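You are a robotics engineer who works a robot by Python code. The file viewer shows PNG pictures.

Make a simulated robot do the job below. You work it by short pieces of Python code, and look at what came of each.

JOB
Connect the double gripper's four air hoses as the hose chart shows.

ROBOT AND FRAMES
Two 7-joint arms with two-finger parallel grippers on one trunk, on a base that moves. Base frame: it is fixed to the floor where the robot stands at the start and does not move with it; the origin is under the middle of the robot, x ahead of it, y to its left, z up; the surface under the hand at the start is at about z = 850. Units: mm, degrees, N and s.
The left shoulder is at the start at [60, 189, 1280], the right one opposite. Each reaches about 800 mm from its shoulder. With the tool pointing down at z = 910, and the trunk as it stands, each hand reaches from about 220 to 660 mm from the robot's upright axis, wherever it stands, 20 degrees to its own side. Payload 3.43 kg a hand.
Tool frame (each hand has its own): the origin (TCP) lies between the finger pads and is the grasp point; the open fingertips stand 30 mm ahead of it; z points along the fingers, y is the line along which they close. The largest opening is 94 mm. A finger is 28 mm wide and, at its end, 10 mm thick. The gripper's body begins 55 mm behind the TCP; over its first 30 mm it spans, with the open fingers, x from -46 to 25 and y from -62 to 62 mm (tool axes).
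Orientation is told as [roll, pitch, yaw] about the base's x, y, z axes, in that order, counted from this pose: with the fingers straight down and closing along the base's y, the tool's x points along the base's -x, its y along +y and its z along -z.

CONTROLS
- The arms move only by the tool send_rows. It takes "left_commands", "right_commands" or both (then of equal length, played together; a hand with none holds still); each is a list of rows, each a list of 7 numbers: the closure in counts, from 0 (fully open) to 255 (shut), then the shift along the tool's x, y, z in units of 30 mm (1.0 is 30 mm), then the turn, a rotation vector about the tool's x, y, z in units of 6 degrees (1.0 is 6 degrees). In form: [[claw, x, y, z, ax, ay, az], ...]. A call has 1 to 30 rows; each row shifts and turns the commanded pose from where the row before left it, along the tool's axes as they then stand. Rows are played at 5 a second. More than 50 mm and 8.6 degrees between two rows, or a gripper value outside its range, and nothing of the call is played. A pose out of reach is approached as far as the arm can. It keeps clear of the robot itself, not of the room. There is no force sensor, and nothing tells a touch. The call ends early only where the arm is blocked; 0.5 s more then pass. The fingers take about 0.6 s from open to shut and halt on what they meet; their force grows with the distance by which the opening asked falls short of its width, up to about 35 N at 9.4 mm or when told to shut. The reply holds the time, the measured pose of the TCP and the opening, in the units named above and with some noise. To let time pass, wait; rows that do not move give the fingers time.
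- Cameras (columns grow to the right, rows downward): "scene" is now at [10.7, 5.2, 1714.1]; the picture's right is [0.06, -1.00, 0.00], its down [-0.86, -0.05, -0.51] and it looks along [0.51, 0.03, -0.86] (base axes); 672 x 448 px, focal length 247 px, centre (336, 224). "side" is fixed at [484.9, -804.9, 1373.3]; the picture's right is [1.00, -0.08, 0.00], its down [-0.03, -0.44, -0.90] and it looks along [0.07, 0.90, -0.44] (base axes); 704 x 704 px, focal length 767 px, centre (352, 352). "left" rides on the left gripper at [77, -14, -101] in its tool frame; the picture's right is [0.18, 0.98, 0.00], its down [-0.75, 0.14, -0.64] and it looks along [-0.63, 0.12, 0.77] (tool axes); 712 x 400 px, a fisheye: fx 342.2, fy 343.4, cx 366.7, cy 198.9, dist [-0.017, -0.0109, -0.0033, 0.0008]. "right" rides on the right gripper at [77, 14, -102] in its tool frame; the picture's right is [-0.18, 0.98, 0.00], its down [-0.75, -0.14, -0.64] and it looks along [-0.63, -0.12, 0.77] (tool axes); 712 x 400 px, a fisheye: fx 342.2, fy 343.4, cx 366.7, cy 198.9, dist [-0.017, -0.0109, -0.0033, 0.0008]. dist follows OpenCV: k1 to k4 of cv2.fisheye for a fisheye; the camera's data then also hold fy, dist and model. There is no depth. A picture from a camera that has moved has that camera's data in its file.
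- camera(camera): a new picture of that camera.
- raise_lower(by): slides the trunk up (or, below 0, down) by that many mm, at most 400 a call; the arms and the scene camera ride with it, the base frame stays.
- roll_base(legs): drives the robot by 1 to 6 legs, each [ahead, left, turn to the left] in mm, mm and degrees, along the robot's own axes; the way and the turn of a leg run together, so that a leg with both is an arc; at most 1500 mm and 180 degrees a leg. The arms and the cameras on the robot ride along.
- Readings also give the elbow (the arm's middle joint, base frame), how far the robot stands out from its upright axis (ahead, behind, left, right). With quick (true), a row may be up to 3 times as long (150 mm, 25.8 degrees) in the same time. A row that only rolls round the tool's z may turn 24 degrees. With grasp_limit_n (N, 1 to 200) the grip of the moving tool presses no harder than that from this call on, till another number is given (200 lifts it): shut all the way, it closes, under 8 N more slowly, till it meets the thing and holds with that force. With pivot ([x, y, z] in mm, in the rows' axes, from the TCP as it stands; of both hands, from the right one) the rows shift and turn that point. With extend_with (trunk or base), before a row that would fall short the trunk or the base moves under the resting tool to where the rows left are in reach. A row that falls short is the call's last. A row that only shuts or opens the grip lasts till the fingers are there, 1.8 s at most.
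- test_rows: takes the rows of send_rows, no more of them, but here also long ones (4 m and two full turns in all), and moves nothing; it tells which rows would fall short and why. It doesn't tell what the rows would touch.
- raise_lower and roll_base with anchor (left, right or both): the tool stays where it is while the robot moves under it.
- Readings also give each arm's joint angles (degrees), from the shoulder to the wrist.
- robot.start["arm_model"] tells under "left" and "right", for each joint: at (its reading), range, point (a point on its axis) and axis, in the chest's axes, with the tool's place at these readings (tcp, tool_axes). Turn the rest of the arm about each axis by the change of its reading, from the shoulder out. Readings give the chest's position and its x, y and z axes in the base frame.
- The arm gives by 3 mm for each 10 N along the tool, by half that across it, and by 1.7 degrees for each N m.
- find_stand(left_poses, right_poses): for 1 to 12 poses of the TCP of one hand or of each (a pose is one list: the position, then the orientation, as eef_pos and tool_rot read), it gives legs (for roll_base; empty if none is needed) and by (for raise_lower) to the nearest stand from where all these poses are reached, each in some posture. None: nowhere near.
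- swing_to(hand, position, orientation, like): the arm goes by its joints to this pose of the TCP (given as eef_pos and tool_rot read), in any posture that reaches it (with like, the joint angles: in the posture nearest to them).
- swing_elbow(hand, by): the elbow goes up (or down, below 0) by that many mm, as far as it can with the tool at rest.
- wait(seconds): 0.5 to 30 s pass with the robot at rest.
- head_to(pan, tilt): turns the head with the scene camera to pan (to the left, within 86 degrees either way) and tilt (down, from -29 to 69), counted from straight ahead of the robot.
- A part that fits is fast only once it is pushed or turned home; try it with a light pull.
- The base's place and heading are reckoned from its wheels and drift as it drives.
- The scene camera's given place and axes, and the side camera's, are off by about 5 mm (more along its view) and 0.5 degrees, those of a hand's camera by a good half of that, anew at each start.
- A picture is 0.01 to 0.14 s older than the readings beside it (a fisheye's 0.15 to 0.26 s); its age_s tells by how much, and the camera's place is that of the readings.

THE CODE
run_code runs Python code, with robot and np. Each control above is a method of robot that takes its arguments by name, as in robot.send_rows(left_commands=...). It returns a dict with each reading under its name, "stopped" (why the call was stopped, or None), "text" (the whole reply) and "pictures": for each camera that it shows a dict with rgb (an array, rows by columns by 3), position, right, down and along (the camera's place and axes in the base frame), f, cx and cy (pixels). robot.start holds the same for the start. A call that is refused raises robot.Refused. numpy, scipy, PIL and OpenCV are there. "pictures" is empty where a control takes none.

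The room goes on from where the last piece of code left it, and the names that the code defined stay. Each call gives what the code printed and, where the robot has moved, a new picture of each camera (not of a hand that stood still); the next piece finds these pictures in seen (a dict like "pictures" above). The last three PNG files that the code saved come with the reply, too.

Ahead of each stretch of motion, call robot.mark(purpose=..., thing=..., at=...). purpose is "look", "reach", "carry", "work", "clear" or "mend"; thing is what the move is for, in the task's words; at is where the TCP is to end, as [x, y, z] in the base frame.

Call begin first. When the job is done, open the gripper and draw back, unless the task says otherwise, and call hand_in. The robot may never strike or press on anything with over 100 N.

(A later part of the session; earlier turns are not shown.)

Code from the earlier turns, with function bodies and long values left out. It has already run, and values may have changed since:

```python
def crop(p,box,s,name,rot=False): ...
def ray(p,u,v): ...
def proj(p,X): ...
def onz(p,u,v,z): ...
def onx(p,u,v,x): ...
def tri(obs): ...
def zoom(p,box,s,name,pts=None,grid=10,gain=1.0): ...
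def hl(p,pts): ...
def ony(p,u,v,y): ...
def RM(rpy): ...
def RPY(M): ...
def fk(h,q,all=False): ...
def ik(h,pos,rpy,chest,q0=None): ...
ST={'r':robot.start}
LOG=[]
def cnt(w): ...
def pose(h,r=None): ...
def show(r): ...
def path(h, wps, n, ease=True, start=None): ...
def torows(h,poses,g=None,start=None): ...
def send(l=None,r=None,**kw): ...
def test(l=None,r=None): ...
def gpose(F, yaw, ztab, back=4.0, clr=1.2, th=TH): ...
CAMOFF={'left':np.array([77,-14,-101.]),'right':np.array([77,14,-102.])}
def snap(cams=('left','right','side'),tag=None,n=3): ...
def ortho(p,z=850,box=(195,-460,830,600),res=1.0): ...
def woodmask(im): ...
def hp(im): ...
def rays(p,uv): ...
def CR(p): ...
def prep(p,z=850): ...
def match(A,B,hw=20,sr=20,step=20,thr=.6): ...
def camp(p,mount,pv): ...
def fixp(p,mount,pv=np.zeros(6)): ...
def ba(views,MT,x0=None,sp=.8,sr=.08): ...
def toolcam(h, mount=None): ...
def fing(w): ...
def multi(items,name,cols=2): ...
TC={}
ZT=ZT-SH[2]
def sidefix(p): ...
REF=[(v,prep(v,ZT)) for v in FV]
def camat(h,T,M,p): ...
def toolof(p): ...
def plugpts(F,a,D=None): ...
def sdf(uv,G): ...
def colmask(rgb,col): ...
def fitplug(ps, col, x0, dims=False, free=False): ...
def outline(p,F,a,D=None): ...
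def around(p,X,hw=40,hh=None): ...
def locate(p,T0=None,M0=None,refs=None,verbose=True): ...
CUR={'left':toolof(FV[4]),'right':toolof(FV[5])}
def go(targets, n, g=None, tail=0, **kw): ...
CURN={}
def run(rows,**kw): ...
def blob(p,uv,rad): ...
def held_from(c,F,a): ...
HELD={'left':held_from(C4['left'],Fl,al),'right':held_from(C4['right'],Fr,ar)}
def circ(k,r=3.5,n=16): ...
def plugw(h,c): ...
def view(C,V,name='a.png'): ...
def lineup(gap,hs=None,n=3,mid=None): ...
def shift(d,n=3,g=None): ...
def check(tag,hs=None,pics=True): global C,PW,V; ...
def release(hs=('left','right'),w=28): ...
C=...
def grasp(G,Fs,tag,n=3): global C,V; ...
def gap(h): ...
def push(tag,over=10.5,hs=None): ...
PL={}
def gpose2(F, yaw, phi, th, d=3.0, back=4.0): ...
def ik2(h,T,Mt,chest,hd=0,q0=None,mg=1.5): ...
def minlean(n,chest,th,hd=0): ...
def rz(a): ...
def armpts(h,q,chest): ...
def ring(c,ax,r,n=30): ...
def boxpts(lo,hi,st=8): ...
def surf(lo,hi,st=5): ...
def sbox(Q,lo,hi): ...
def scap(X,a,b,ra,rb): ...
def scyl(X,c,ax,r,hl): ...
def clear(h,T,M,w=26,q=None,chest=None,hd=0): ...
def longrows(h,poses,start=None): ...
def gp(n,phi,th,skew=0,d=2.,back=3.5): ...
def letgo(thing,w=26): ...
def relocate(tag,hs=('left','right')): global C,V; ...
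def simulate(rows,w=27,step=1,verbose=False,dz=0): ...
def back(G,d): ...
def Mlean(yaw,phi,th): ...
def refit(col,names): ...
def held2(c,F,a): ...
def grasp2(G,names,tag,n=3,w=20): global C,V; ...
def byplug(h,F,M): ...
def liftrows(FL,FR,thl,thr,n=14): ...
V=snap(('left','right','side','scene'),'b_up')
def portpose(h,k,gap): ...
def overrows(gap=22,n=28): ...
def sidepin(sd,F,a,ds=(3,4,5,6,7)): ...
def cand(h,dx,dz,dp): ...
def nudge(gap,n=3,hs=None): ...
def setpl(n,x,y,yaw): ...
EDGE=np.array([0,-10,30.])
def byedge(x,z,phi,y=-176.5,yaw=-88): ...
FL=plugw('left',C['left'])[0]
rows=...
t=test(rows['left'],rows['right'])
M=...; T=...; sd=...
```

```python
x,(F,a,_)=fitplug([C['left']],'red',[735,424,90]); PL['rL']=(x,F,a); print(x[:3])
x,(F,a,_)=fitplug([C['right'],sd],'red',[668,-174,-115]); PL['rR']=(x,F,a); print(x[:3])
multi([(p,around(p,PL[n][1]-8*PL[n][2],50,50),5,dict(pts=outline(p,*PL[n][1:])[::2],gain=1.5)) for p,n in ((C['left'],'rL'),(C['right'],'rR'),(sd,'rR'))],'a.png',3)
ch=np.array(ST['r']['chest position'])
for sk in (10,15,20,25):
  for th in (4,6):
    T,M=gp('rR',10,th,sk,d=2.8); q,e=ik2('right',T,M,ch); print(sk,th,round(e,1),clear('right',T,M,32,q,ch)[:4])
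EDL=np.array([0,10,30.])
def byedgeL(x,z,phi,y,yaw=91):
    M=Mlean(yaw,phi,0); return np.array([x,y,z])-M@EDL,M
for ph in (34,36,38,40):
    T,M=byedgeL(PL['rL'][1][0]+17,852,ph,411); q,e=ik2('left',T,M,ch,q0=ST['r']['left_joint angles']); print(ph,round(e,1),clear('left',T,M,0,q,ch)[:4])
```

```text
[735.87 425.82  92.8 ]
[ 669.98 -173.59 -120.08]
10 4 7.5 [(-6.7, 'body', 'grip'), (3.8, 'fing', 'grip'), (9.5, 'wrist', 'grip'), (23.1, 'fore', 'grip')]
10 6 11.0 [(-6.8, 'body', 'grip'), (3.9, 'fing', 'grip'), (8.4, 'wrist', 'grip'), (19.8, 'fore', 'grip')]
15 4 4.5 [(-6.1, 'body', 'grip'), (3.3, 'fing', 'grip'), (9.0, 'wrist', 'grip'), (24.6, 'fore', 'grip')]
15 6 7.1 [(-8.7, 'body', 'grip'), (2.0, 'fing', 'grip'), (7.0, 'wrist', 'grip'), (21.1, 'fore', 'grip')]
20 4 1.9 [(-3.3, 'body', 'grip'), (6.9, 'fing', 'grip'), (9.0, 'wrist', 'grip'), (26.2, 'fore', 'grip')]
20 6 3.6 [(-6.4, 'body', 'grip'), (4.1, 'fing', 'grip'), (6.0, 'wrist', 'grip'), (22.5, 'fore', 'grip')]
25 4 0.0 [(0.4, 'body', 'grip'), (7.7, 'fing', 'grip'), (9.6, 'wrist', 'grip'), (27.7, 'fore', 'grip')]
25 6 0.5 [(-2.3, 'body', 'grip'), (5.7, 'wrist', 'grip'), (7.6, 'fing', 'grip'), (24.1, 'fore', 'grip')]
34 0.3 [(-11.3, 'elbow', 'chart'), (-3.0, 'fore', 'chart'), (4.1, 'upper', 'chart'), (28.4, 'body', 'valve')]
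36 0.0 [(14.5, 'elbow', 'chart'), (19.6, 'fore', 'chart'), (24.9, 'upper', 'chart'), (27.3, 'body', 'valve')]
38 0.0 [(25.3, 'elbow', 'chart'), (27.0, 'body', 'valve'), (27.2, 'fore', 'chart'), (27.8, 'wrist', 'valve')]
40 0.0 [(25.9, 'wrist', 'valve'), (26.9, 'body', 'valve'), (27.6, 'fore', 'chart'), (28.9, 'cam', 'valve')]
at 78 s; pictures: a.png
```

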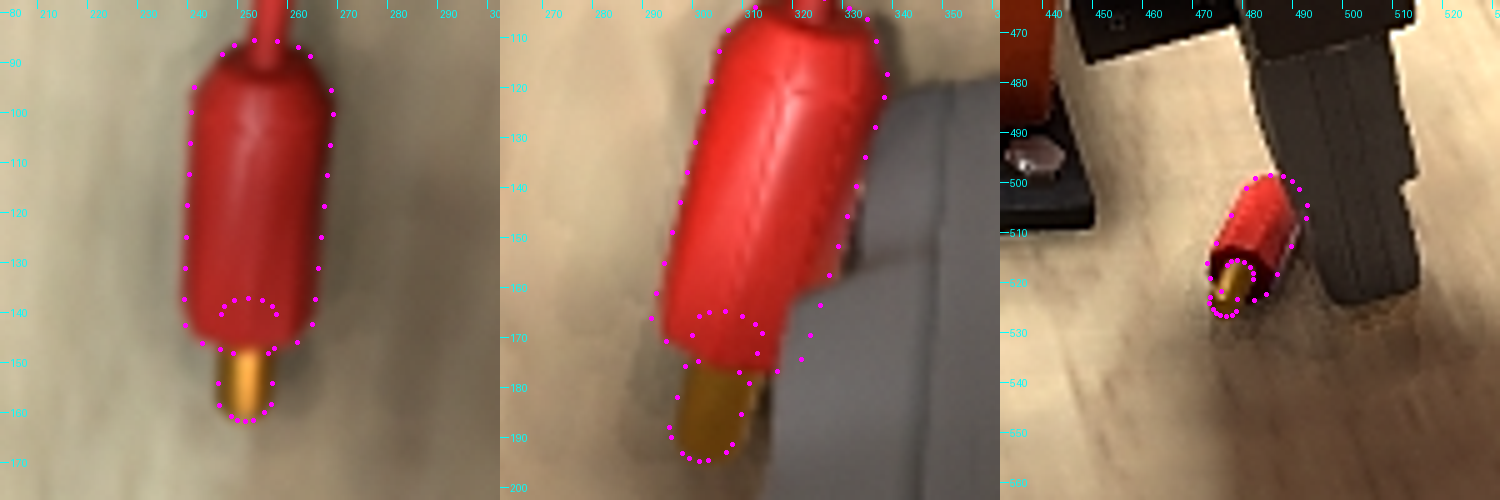

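```python
rowsL=go({'left':[(*byedgeL(712,872,27,407,93),3.),(*byedgeL(746,873,38,410,92),3.),(*byedgeL(753.5,863,41,410,92),1.2),(*byedgeL(753.5,852.8,41,410,92),1.2)]},10)
simulate(rowsL,0,verbose=True)
GRt=gpose2([676.5,-176.5],-88,11,4,d=-16,back=3.5)
rowsR=go({'right':[(CUR['right'][0]+[1,0,14],CUR['right'][1],3.),(*GRt,5.)]},10,[255]*4+[cnt(34)]*6)
simulate(rowsR,34); rows={**rowsL,**rowsR}; t=test(rows['left'],rows['right'])
print(clear('right',*gpose2([676.5,-176.5],-88,11,4,d=-.5,back=3.5),34)[:3],clear('right',*gpose2([683,-176.5],-88,11.5,4,d=2.5,back=3.5),18)[:3])
```

```text
left 0 [676. 399. 893.] [12. 83. -8. 42. -0. 48. 84.] 0.0 (8.4, 'body', 'valve')
left 1 [687. 402. 898.] [12. 82. -7. 44.  2. 43. 82.] 0.0 (11.6, 'body', 'valve')
left 2 [698. 405. 902.] [13. 81. -6. 45.  5. 37. 77.] 0.0 (16.0, 'body', 'valve')
left 3 [709. 407. 903.] [14. 80. -5. 46.  9. 32. 73.] 0.0 (19.8, 'body', 'valve')
left 4 [720. 408. 903.] [14. 81. -5. 46. 12. 28. 69.] 0.0 (22.2, 'body', 'valve')
left 5 [729. 409. 903.] [14. 81. -4. 45. 17. 24. 65.] 0.0 (24.0, 'body', 'valve')
left 6 [737. 410. 902.] [14. 81. -2. 45. 22. 20. 59.] 0.0 (25.1, 'body', 'valve')
left 7 [741. 410. 892.] [14. 82. -1. 44. 28. 17. 54.] 0.0 (24.0, 'body', 'valve')
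left 8 [741. 410. 885.] [14. 83. -1. 43. 28. 17. 54.] 0.0 (23.1, 'wrist', 'valve')
left 9 [741. 410. 882.] [14. 84. -1. 42. 28. 17. 53.] 0.0 (22.6, 'wrist', 'valve')
left [((8.4, 'body', 'valve'), 0, np.float64(0.0)), ((11.6, 'body', 'valve'), 1, np.float64(0.0)), ((16.0, 'body', 'valve'), 2, np.float64(0.0)), ((19.8, 'body', 'valve'), 3, np.float64(0.0))] max ik err 0.0
right [((10.1, 'wrist', 'grip'), 9, np.float64(0.0)), ((12.9, 'fing', 'grip'), 8, np.float64(0.0)), ((17.2, 'body', 'grip'), 7, np.float64(0.0)), ((20.3, 'body', 'grip'), 6, np.float64(0.0))] max ik err 0.0
every row is in reach
[(6.3, 'fing', 'grip'), (8.4, 'body', 'grip'), (9.2, 'wrist', 'grip')] [(8.3, 'body', 'grip'), (11.9, 'wrist', 'grip'), (14.5, 'fing', 'grip')]
at 78 s; pictures: scene, side
```

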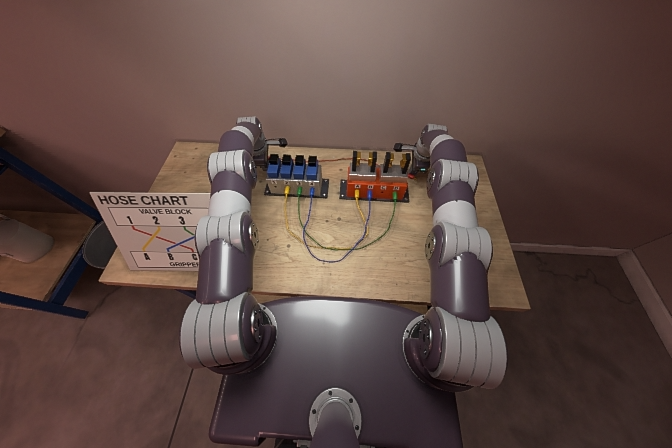

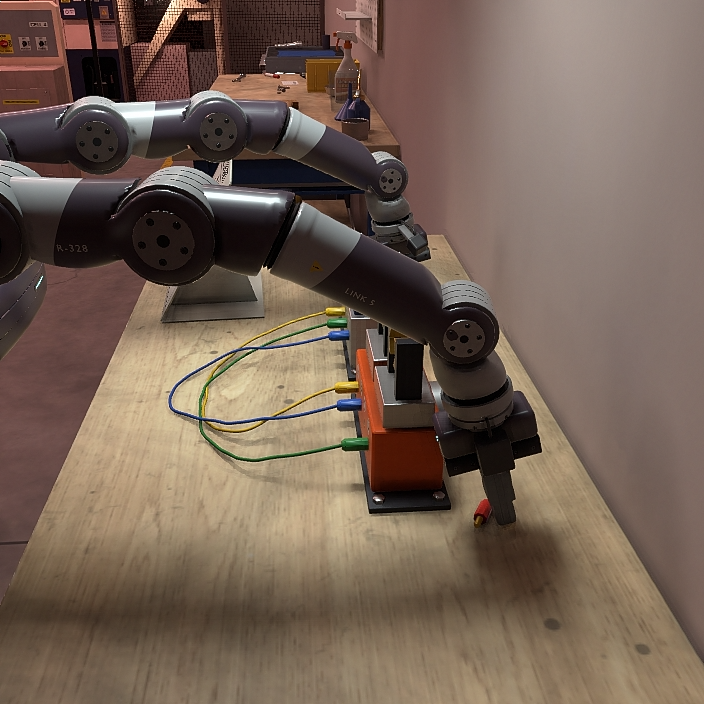

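```python
rowsL=go({'left':[(*byedgeL(712,872,27,407,93),3.),(*byedgeL(746,873,38,410,92),3.),(*byedgeL(753.5,863,41,410,92),1.2),(*byedgeL(753.5,852.8,41,410,92),1.2)]},10)
GRt=gpose2([677.5,-176.5],-88,11,4,d=-17,back=3.5)
rowsR=go({'right':[(CUR['right'][0]+[0,0,16],CUR['right'][1],3.),(*GRt,5.)]},10,[255]*7+[cnt(34)]*3)
robot.mark(purpose='mend',thing='left red hose plug that slipped from the pinch: rake it into reach',at=byedgeL(753.5,852.8,41,410,92)[0].tolist())
run({**rowsL,**rowsR}); relocate('rl_behind')
T,M=CUR['left']; print('edge',T+M@EDL)
ch=np.array(ST['r']['chest position']); print(clear('left',T,M,0,np.array(ST['r']['left_joint angles']),ch)[:6])
sd=sidefix(V['side'])
x,(F,a,_)=fitplug([C['right']],'red',PL['rR'][0]); PL['rR']=(x,F,a); print(x[:3])
multi([(C['right'],around(C['right'],F-8*a,60,50),6,dict(pts=outline(C['right'],F,a)[::2],gain=1.5)),(sd,(405,270,477,330),10,dict(gain=1.6))],'a.png')
```

```text
t 80.8 stopped None chest [3.4, 81.4, 1159.6] [4.7, 80.5, -0.0]
  left [743.5, 411.0, 882.8] [-40.8, -0.1, 92.1] 0.0 [13.9, 84.3, -2.1, 41.8, 26.3, 17.6, 55.7]
  right [668.6, -156.0, 903.6] [10.8, -3.9, -89.1] 33.9 [3.5, 76.2, -3.4, 46.9, -3.9, 49.1, 87.4]
left n 44 res 0.15290447079358382 tool [741.51 408.87 884.99] [-40.76  -0.08  92.07] corr [-1.8   0.76  0.1  -0.02  0.04 -0.03]
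right n 268 res 0.15139567717934135 tool [ 668.45 -157.25  903.78] [ 11.06  -3.71 -88.97] corr [ 2.89  0.22  0.12  0.2  -0.26  0.15]
edge [753.51 409.34 855.73]
[(22.3, 'wrist', 'valve'), (22.9, 'body', 'valve'), (27.6, 'cam', 'valve'), (38.2, 'fore', 'chart'), (38.8, 'elbow', 'chart'), (43.4, 'fore', 'valve')]
[ 669.55 -173.71 -119.52]
at 81 s; pictures: scene, right, left, side, a.png
```

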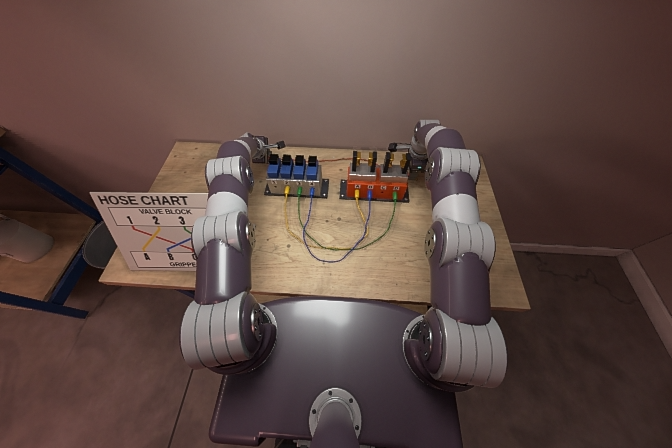

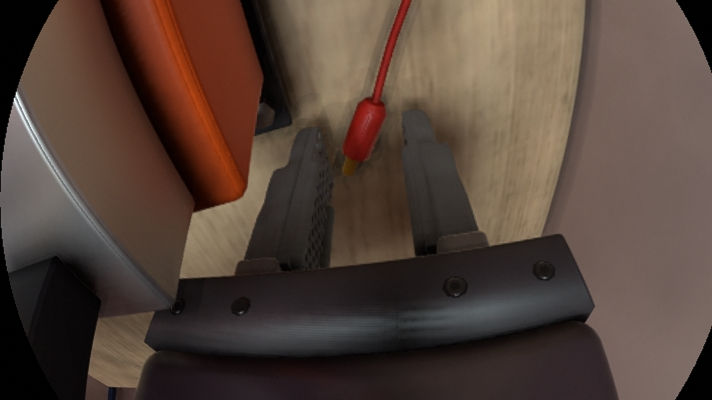

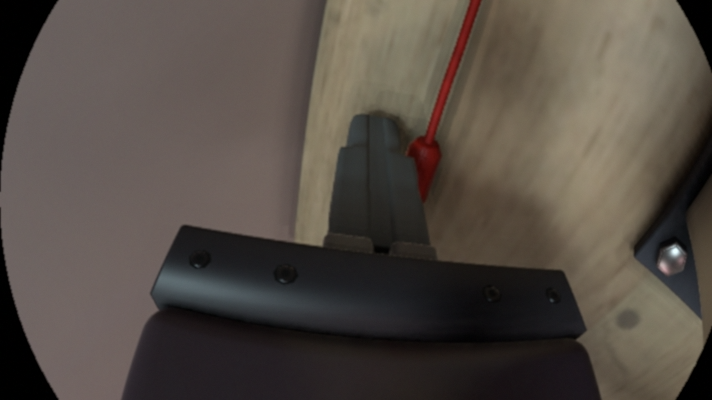

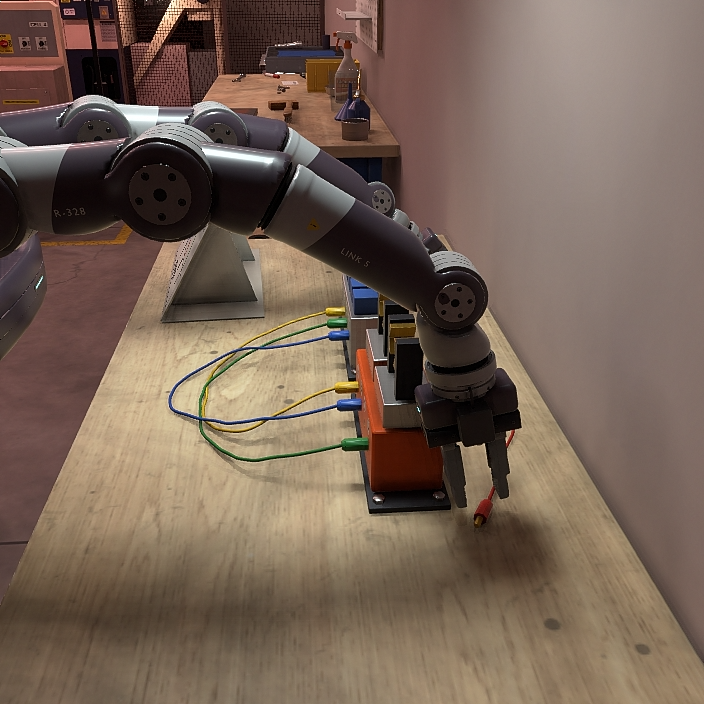

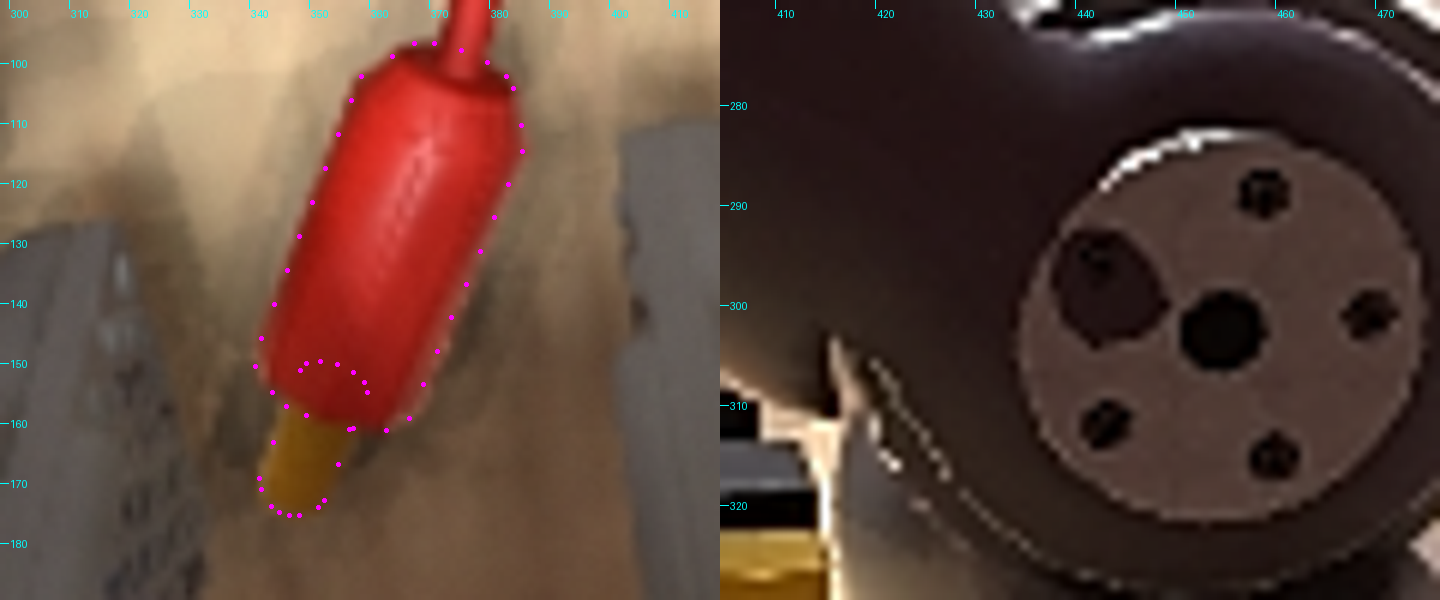

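```python
GLt=gpose2([675,421],90,13,3,d=-17,back=3.5)
rowsL=go({'left':[(*byedgeL(745,853.8,38,409,91),1.5),(*byedgeL(715,853.8,27,407,90),3.5),(*byedgeL(684,853.8,16,406,89),3.5)]},10)
st=CURN['left']; ps=path('left',[(st[0]+[0,0,16],st[1],3.),(*GLt,3.)],6,start=st)
rowsL['left']+=torows('left',ps,[255]*4+[cnt(34)]*2,start=st); CURN['left']=ps[-1]
A1=gpose2([676.5,-176.5],-88,11,4,d=-.3,back=3.5); A2=gpose2([684,-176.5],-88,11.7,4,d=-.3,back=3.5); A3=gpose2([684,-176.5],-88,11.7,4,d=.8,back=3.5)
rowsR=go({'right':[(*A1,3.),(*A2,2.),(*A3,.7)]},12,[cnt(34)]*12); rowsR['right']+=[[cnt(w),0,0,0,0,0,0] for w in (30,26,22,18)]
rows={**rowsL,**rowsR}; simulate(rowsL,14); simulate(rowsR,34); t=test(rows['left'],rows['right'])
if 'every row is in reach' in t['text']:
    run(rows); relocate('r_square')
    sd=sidefix(V['side'])
    x,(F,a,_)=fitplug([C['left']],'red',[670,418,108]); PL['rL']=(x,F,a); print(x[:3])
    x,(F,a,_)=fitplug([C['right']],'red',[683,-177,-95]); PL['rR']=(x,F,a); print(x[:3])
    multi([(p,around(p,PL[n][1]-8*PL[n][2],50,50),5,dict(pts=outline(p,*PL[n][1:])[::2],gain=1.5)) for p,n in ((C['left'],'rL'),(C['right'],'rR'),(sd,'rR'))],'a.png',3)
```

```text
left [((11.8, 'cam', 'valve'), 15, np.float64(0.0)), ((15.2, 'cam', 'valve'), 14, np.float64(0.0)), ((16.3, 'cam', 'valve'), 9, np.float64(0.0)), ((16.8, 'cam', 'valve'), 8, np.float64(0.0))] max ik err 0.0
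right [((6.2, 'fing', 'grip'), 4, np.float64(0.0)), ((6.2, 'fing', 'grip'), 5, np.float64(0.0)), ((6.3, 'fing', 'grip'), 3, np.float64(0.0)), ((6.5, 'fing', 'grip'), 6, np.float64(0.0))] max ik err 0.0
every row is in reach
t 84.8 stopped None chest [3.4, 81.2, 1159.6] [4.7, 80.5, -0.0]
  left [665.7, 404.5, 898.1] [-13.2, -2.7, 90.4] 34.3 [12.6, 78.6, -5.7, 47.1, 0.3, 46.4, 77.2]
  right [677.3, -155.6, 883.6] [11.3, -3.8, -88.6] 17.9 [3.6, 82.3, -5.0, 40.1, -3.7, 51.0, 86.6]
left n 130 res 0.1404528467509399 tool [662.65 401.97 897.47] [-13.12  -2.78  90.33] corr [-1.06 -0.4  -2.82  0.08  0.08 -0.07]
right n 89 res 0.12989572246467132 tool [ 676.   -156.68  884.58] [ 11.26  -3.95 -88.54] corr [-1.15  0.17  0.8  -0.15  0.04  0.05]
[654.7  414.23 112.76]
[ 678.96 -177.7   -99.01]
at 85 s; pictures: scene, right, left, side, a.png
```

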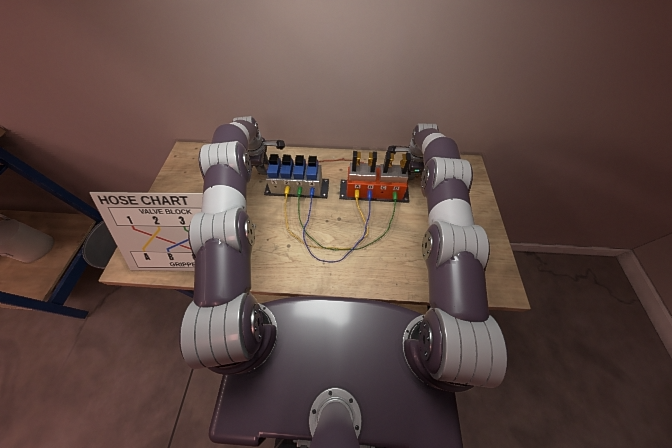

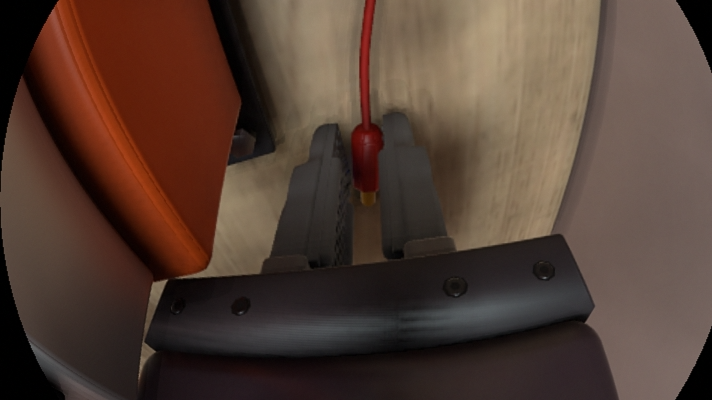

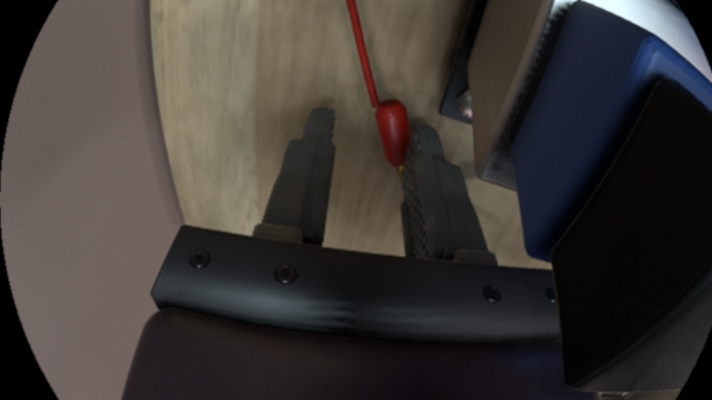

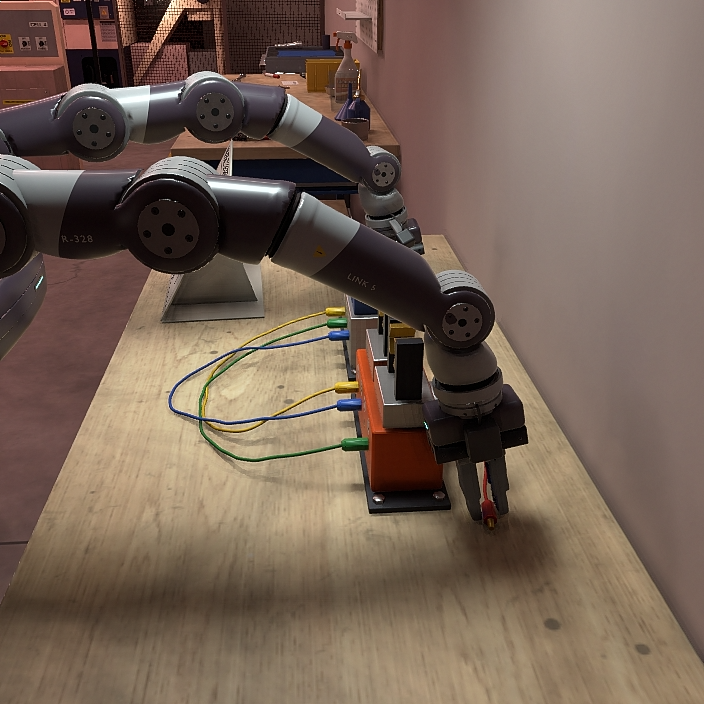

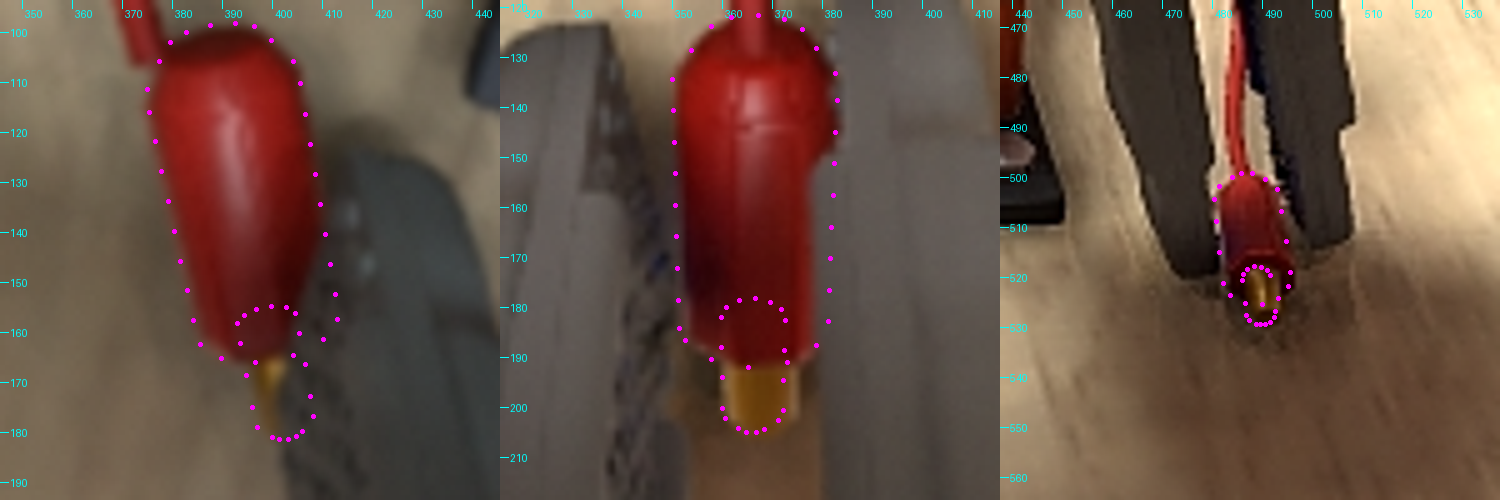

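```python
W=snap(('left',),'odd',n=4)['left']
prev=[o for t,o in LOG if t=='rl_behind'][0]['left']
multi([(W,(335,50,455,190),7,dict(gain=1.7)),(prev,(370,80,490,220),7,dict(gain=1.7))],'a.png')
print(W['age_s'])
```

```text
0.255
at 85 s; pictures: a.png
```

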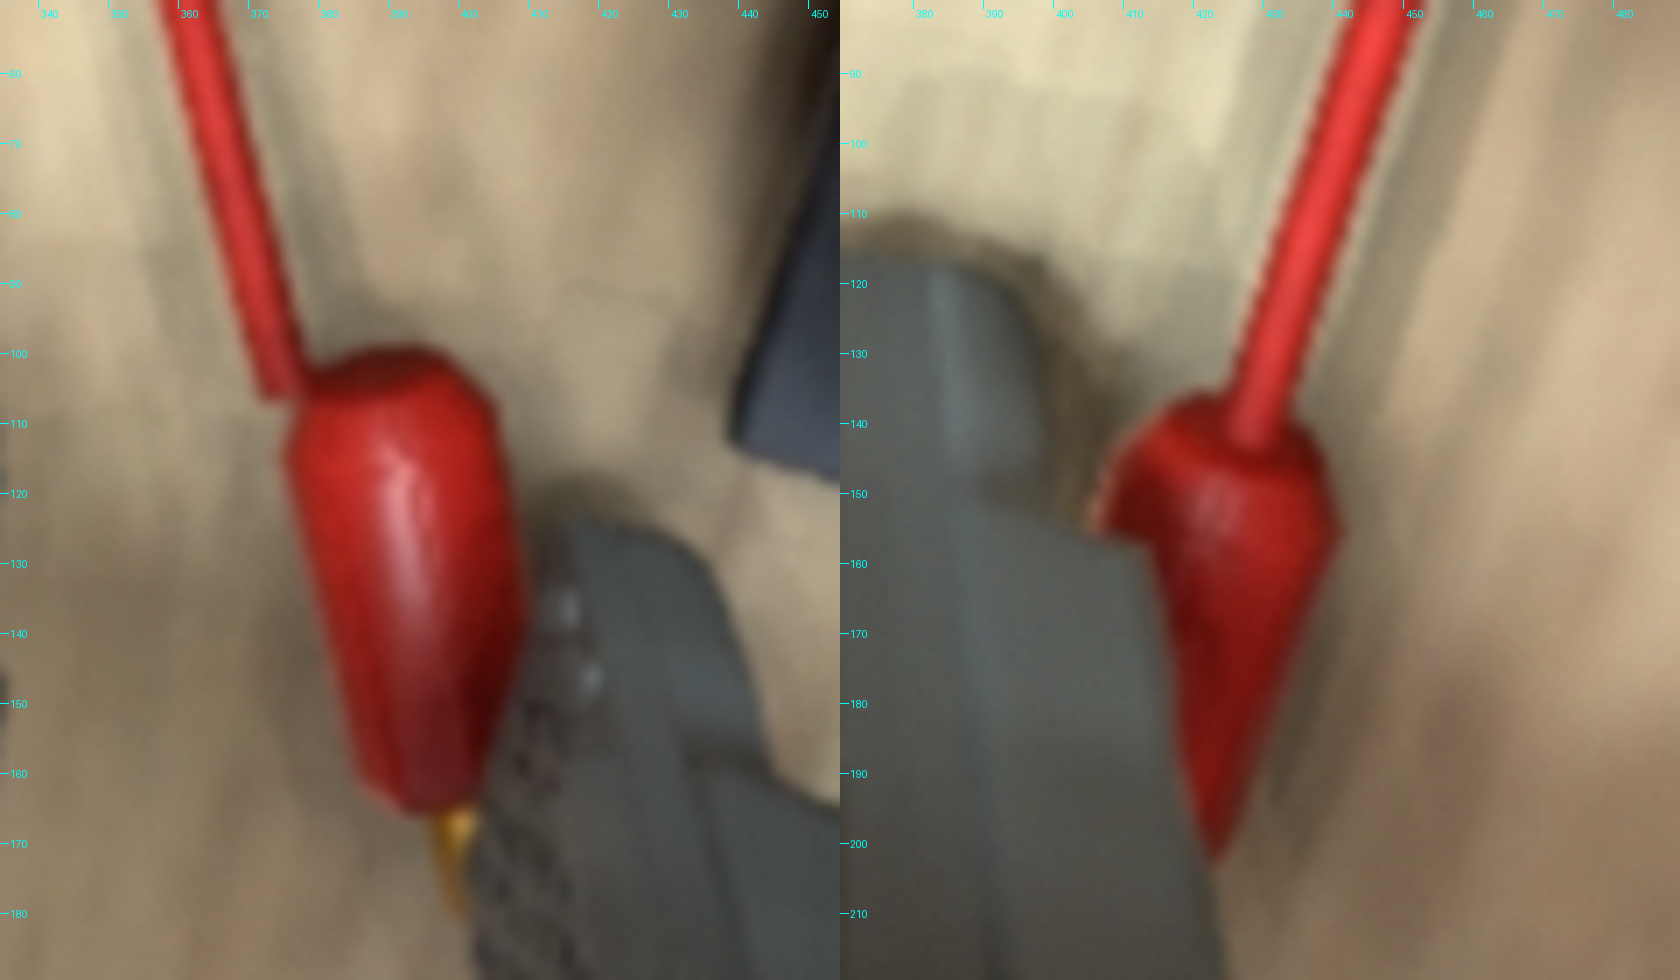

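```python
r=robot.wait(seconds=0.5); ST['r']=r; relocate('odd2')
multi([(V['left'],(335,50,455,190),7,dict(gain=1.7)),(V['right'],(310,80,430,220),7,dict(gain=1.7))],'a.png')
```

```text
left n 132 res 0.13359261528889982 tool [663.25 402.26 898.11] [-13.17  -2.78  90.36] corr [ 0.7   0.3   0.75  0.08  0.03 -0.04]
right n 91 res 0.13066469035836623 tool [ 676.   -156.66  884.66] [ 11.25  -3.94 -88.53] corr [-0.    0.03  0.08 -0.14  0.05  0.06]
at 85 s; pictures: scene, side, a.png
```

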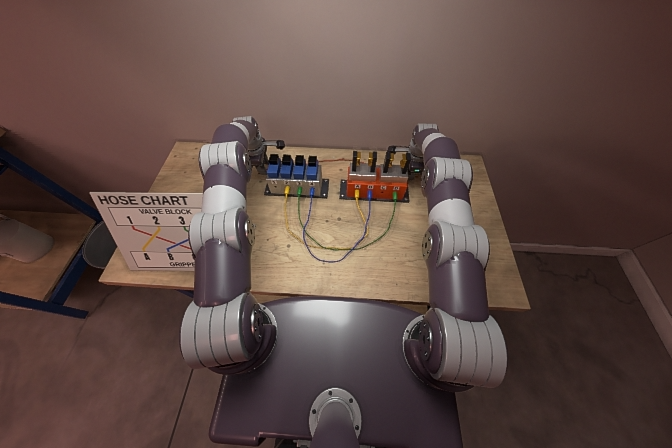

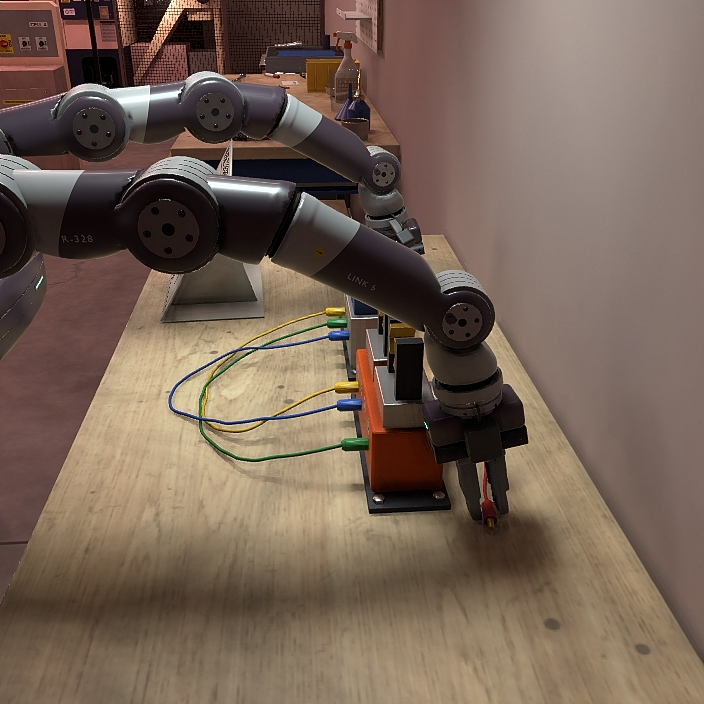

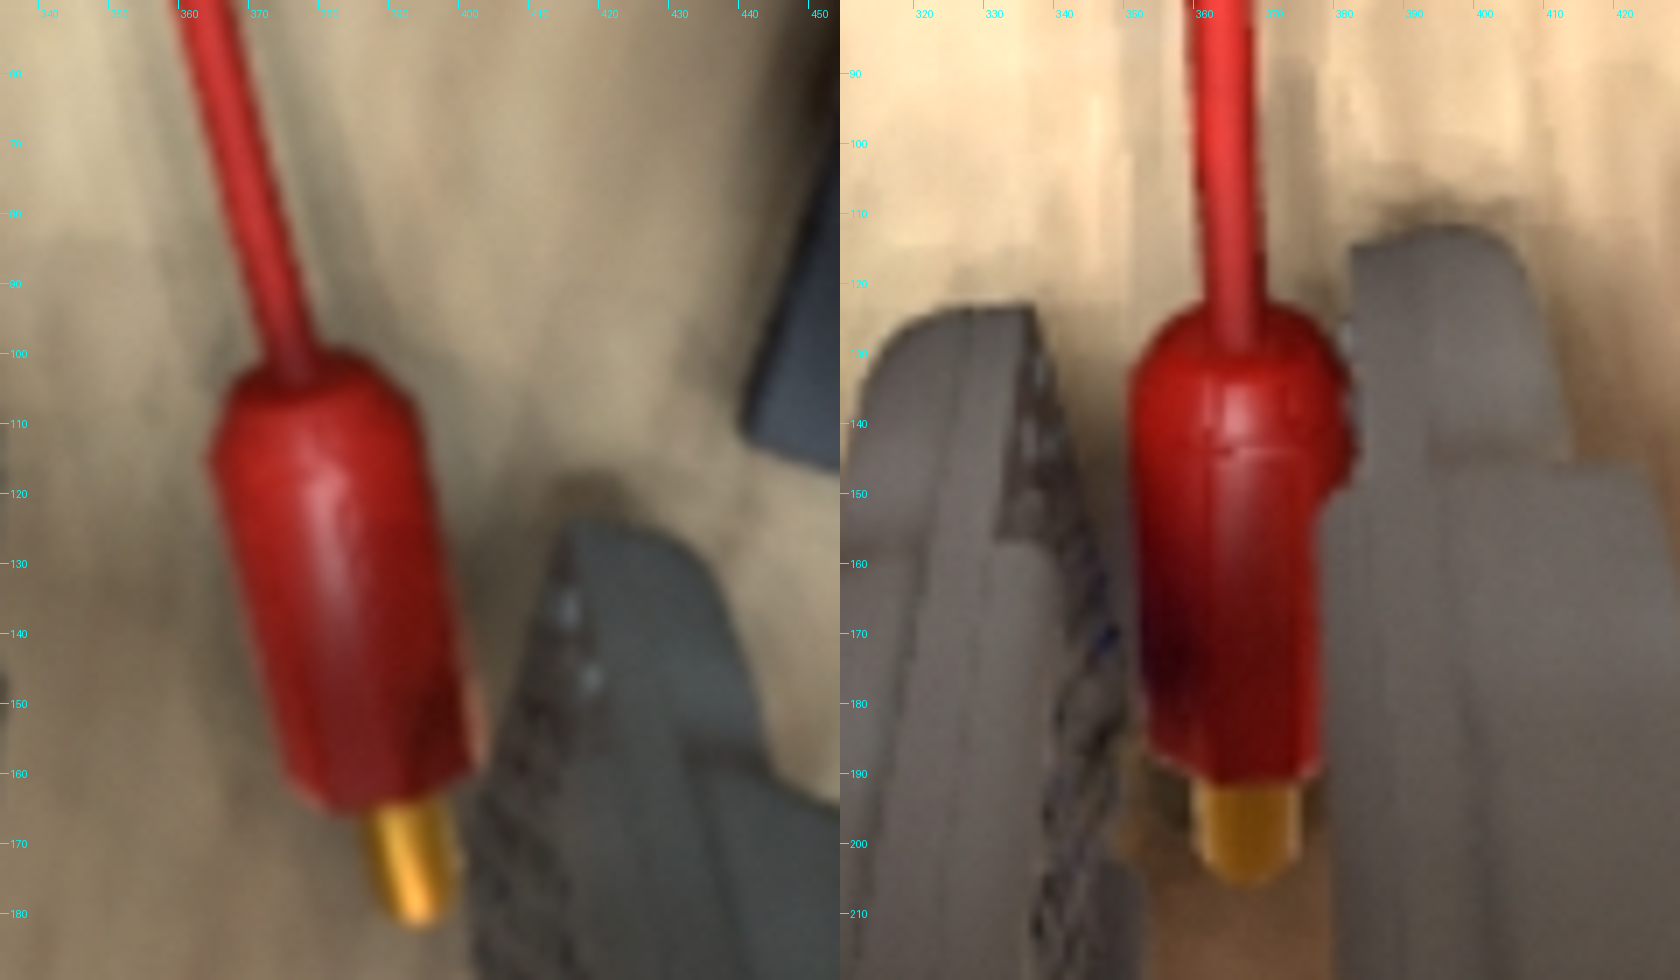

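```python
x,(F,a,_)=fitplug([C['left']],'red',[659,414,114]); PL['rL']=(x,F,a); print(x[:3], 'rear',F-30*a)
for h in C: REF.append((C[h],prep(C[h],ZT)))
ch=np.array(ST['r']['chest position']); q=np.array(ST['r']['left_joint angles'])
print('now',clear('left',*CUR['left'],34,q,ch)[:4])
for xx,yy,yaw,ph,th,w in [(665.5,416,92,9.5,2,32),(665.5,416,96,9.5,2,32),(672,416,92,11,3,18),(672,416,95,11,2,18),(674,416,90,11.5,3,18)]:
    T,M=gpose2([xx,yy],yaw,ph,th,d=1.5,back=3.5); q2,e=ik2('left',T,M,ch,q0=q); print(xx,yaw,ph,th,round(e,1),q2.round(),clear('left',T,M,w,q2,ch)[:4])
T,M=CUR['right']; F,a=PL['rR'][1:]; print('right plug in tool',M.T@(F-T),M.T@a, M.T@(F-15*a-T))
multi([(C['left'],around(C['left'],PL['rL'][1]-8*PL['rL'][2],50,50),6,dict(pts=outline(C['left'],*PL['rL'][1:])[::2],gain=1.5))],'a.png')
```

```text
[660.04 416.67 113.06] rear [671.8  389.07 857.  ]
now [(7.3, 'cam', 'valve'), (13.0, 'fing', 'valve'), (18.1, 'body', 'valve'), (21.6, 'wrist', 'valve')]
665.5 92 9.5 2 0.3 [ 12.  87. -12.  42.  -0.  53.  80.] [(5.4, 'fing', 'valve'), (9.5, 'cam', 'valve'), (11.1, 'wrist', 'valve'), (11.2, 'body', 'valve')]
665.5 96 9.5 2 1.5 [ 12.  87. -12.  42.  -1.  53.  85.] [(4.0, 'fing', 'valve'), (7.3, 'body', 'valve'), (9.9, 'wrist', 'valve'), (16.8, 'cam', 'valve')]
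672 92 11 3 0.0 [11. 85. -8. 39. -1. 52. 82.] [(8.5, 'wrist', 'valve'), (9.5, 'body', 'valve'), (10.2, 'fing', 'valve'), (12.5, 'cam', 'valve')]
672 95 11 2 0.0 [12. 86. -8. 38. -1. 53. 84.] [(7.8, 'body', 'valve'), (9.8, 'wrist', 'valve'), (11.3, 'fing', 'valve'), (17.8, 'cam', 'valve')]
674 90 11.5 3 0.0 [12. 85. -8. 40. -1. 51. 79.] [(9.1, 'wrist', 'valve'), (9.6, 'cam', 'valve'), (11.2, 'fing', 'valve'), (11.6, 'body', 'valve')]
right plug in tool [-19.16  -3.29  28.96] [-0.98 -0.19  0.03] [-4.44 -0.41 28.5 ]
at 85 s; pictures: a.png
```

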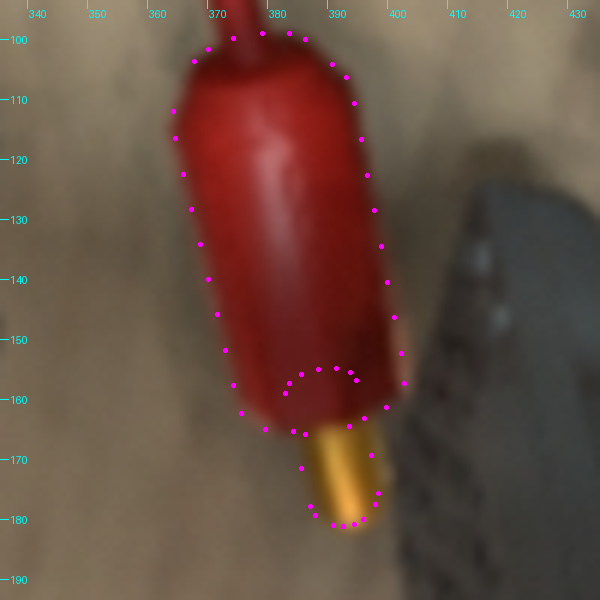

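```python
A1=gpose2([667,418.5],93,10.8,3,d=0,back=3.5); A2=gpose2([673,418.5],92.5,11.5,3,d=0.5,back=3.5); A3=gpose2([673,418.5],92.5,11.5,3,d=1.5,back=3.5)
rows=go({'left':[(*A1,3.),(*A2,2.),(*A3,.7)]},6,[cnt(34)]*6); rows['left']+=[[cnt(w),0,0,0,0,0,0] for w in (28,22,18,18)]
simulate(rows,34); t=test(rows['left'])
if 'every row is in reach' in t['text']:
    robot.mark(purpose='reach',thing='red hose plugs',at=A3[0].tolist())
    run(rows); relocate('rl_square')
    x,(F,a,_)=fitplug([C['left']],'red',[670,419,100]); PL['rL']=(x,F,a); print(x[:3])
    for h,n in (('left','rL'),('right','rR')):
        T,M=CUR[h]; F,a=PL[n][1:]; print(h,'plug in tool',M.T@(F-T),M.T@a, M.T@(F-15*a-T))
    multi([(p,around(p,PL[n][1]-8*PL[n][2],50,55),6,dict(pts=outline(p,*PL[n][1:])[::2],gain=1.5)) for p,n in ((C['left'],'rL'),(C['right'],'rR'))],'a.png',3)
```

```text
left [((6.4, 'cam', 'valve'), 1, np.float64(0.0)), ((6.5, 'cam', 'valve'), 0, np.float64(0.0)), ((7.4, 'fing', 'valve'), 3, np.float64(0.0)), ((7.5, 'fing', 'valve'), 2, np.float64(0.0))] max ik err 0.0
every row is in reach
t 88.8 stopped None chest [3.4, 81.2, 1159.6] [4.7, 80.5, -0.0]
  left [670.9, 399.8, 885.0] [-11.7, -3.0, 93.1] 18.0 [11.8, 84.5, -7.7, 39.5, -1.4, 51.4, 81.8]
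  right [677.3, -155.6, 883.6] [11.3, -3.8, -88.6] 17.9 [3.6, 82.3, -5.0, 40.1, -3.7, 51.0, 86.6]
left n 169 res 0.09723017896062822 tool [669.11 399.36 885.65] [-11.66  -3.    93.05] corr [ 0.56  1.79  0.54 -0.    0.04 -0.05]
right n 161 res 0.07917101277464968 tool [ 676.05 -156.83  884.49] [ 11.28  -3.93 -88.49] corr [ 0.05 -0.18 -0.17 -0.13  0.02  0.11]
[671.01 419.67 103.  ]
left plug in tool [-18.65   3.08  29.66] [-0.98  0.18  0.02] [-3.9   0.39 29.43]
right plug in tool [-19.    -3.33  28.76] [-0.98 -0.19  0.03] [-4.29 -0.45 28.31]
at 89 s; pictures: scene, left, side, a.png
```

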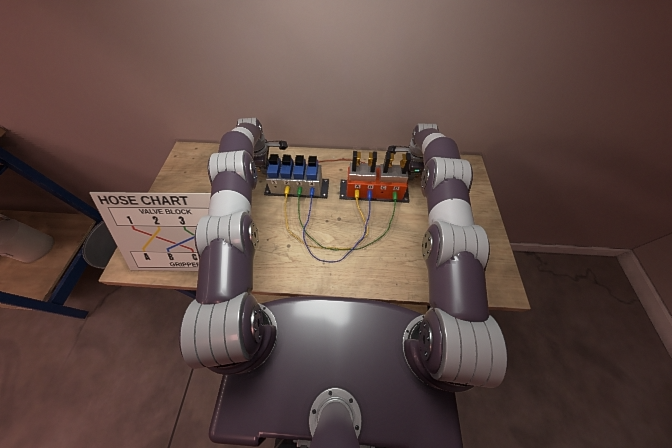

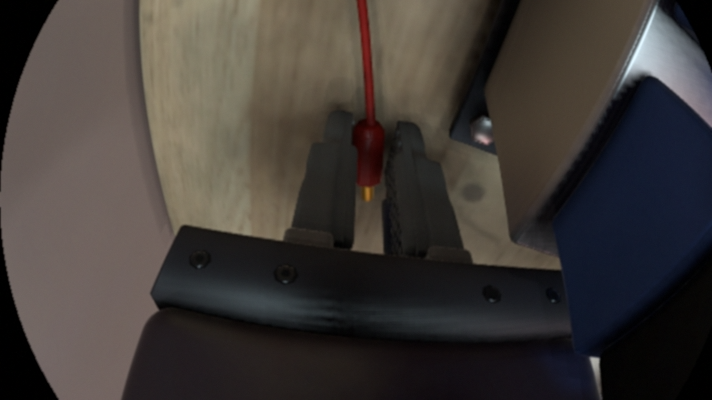

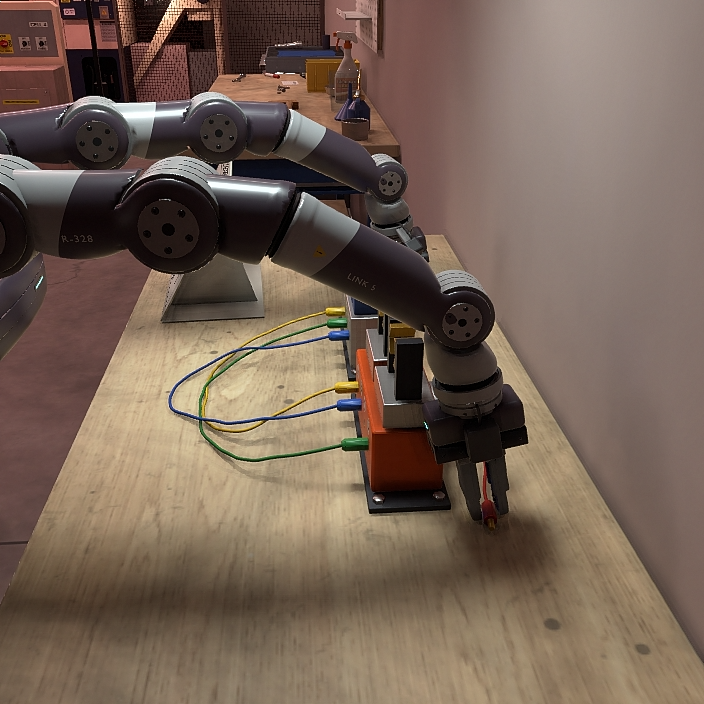

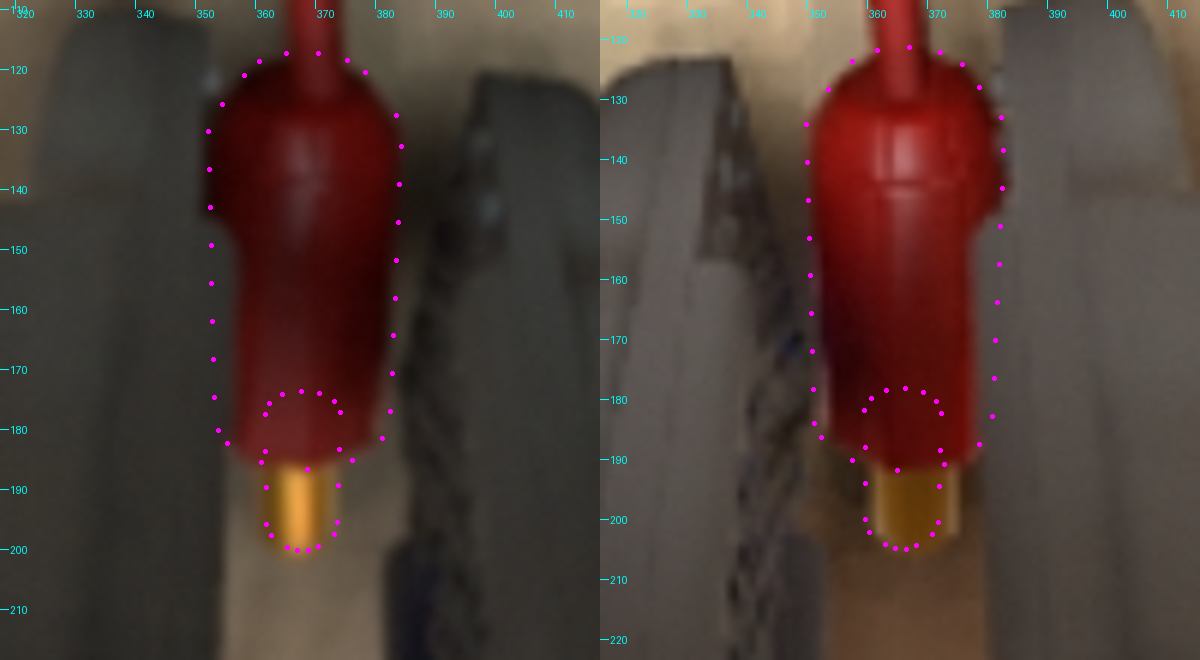

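```python
rows=go({'left':[(CUR['left'][0]+CUR['left'][1]@[0,0,2.],CUR['left'][1])],'right':[(CUR['right'][0]+CUR['right'][1]@[0,0,.8],CUR['right'][1])]},1,tail=2)
for h in rows: rows[h]+=[[255,0,0,0,0,0,0]]
run(rows); relocate('r_shut')
for h,n in (('left','rL'),('right','rR')): HELD[h]=held2(C[h],*PL[n][1:])
sd=sidefix(V['side'])
multi([(V[h],(300,100,440,220),5,dict(pts=outline(TC[h],*HELD[h])[::2],gain=1.7)) for h in CAMOFF]+[(sd,around(sd,plugw('right',C['right'])[0],29,25),12,dict(gain=1.6,pts=outline(sd,*plugw('right',C['right']))[::2]))],'a.png')
FL=plugw('left',C['left'])[0]; FR=plugw('right',C['right'])[0]; print(FL,FR)
```

```text
t 90.2 stopped None chest [3.2, 81.0, 1159.6] [4.7, 80.5, -0.0]
  left [671.2, 401.3, 883.6] [-11.8, -3.0, 93.2] 12.6 [11.9, 85.2, -7.9, 38.6, -1.3, 51.8, 81.6]
  right [677.0, -155.8, 883.7] [11.5, -3.9, -88.6] 12.8 [3.6, 81.8, -4.7, 40.8, -3.6, 50.2, 86.7]
left n 174 res 0.0880728542255566 tool [668.92 400.23 884.18] [-11.75  -2.97  93.09] corr [-0.48 -0.63 -0.07 -0.03  0.05 -0.11]
right n 157 res 0.09204711013621775 tool [ 675.8  -156.66  884.76] [ 11.46  -4.   -88.65] corr [ 0.05  0.38  0.17 -0.1   0.04 -0.05]
held [-18.08  -0.    28.76] [-1.   -0.    0.05] moved [-0.02 -0.    0.  ]
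held [-19.36  -0.    29.77] [-1.   -0.    0.07] moved [0.34 0.01 0.  ]
[673.72 420.04 857.  ] [ 682.22 -177.86  857.  ]
at 90 s; pictures: scene, right, left, side, a.png
```

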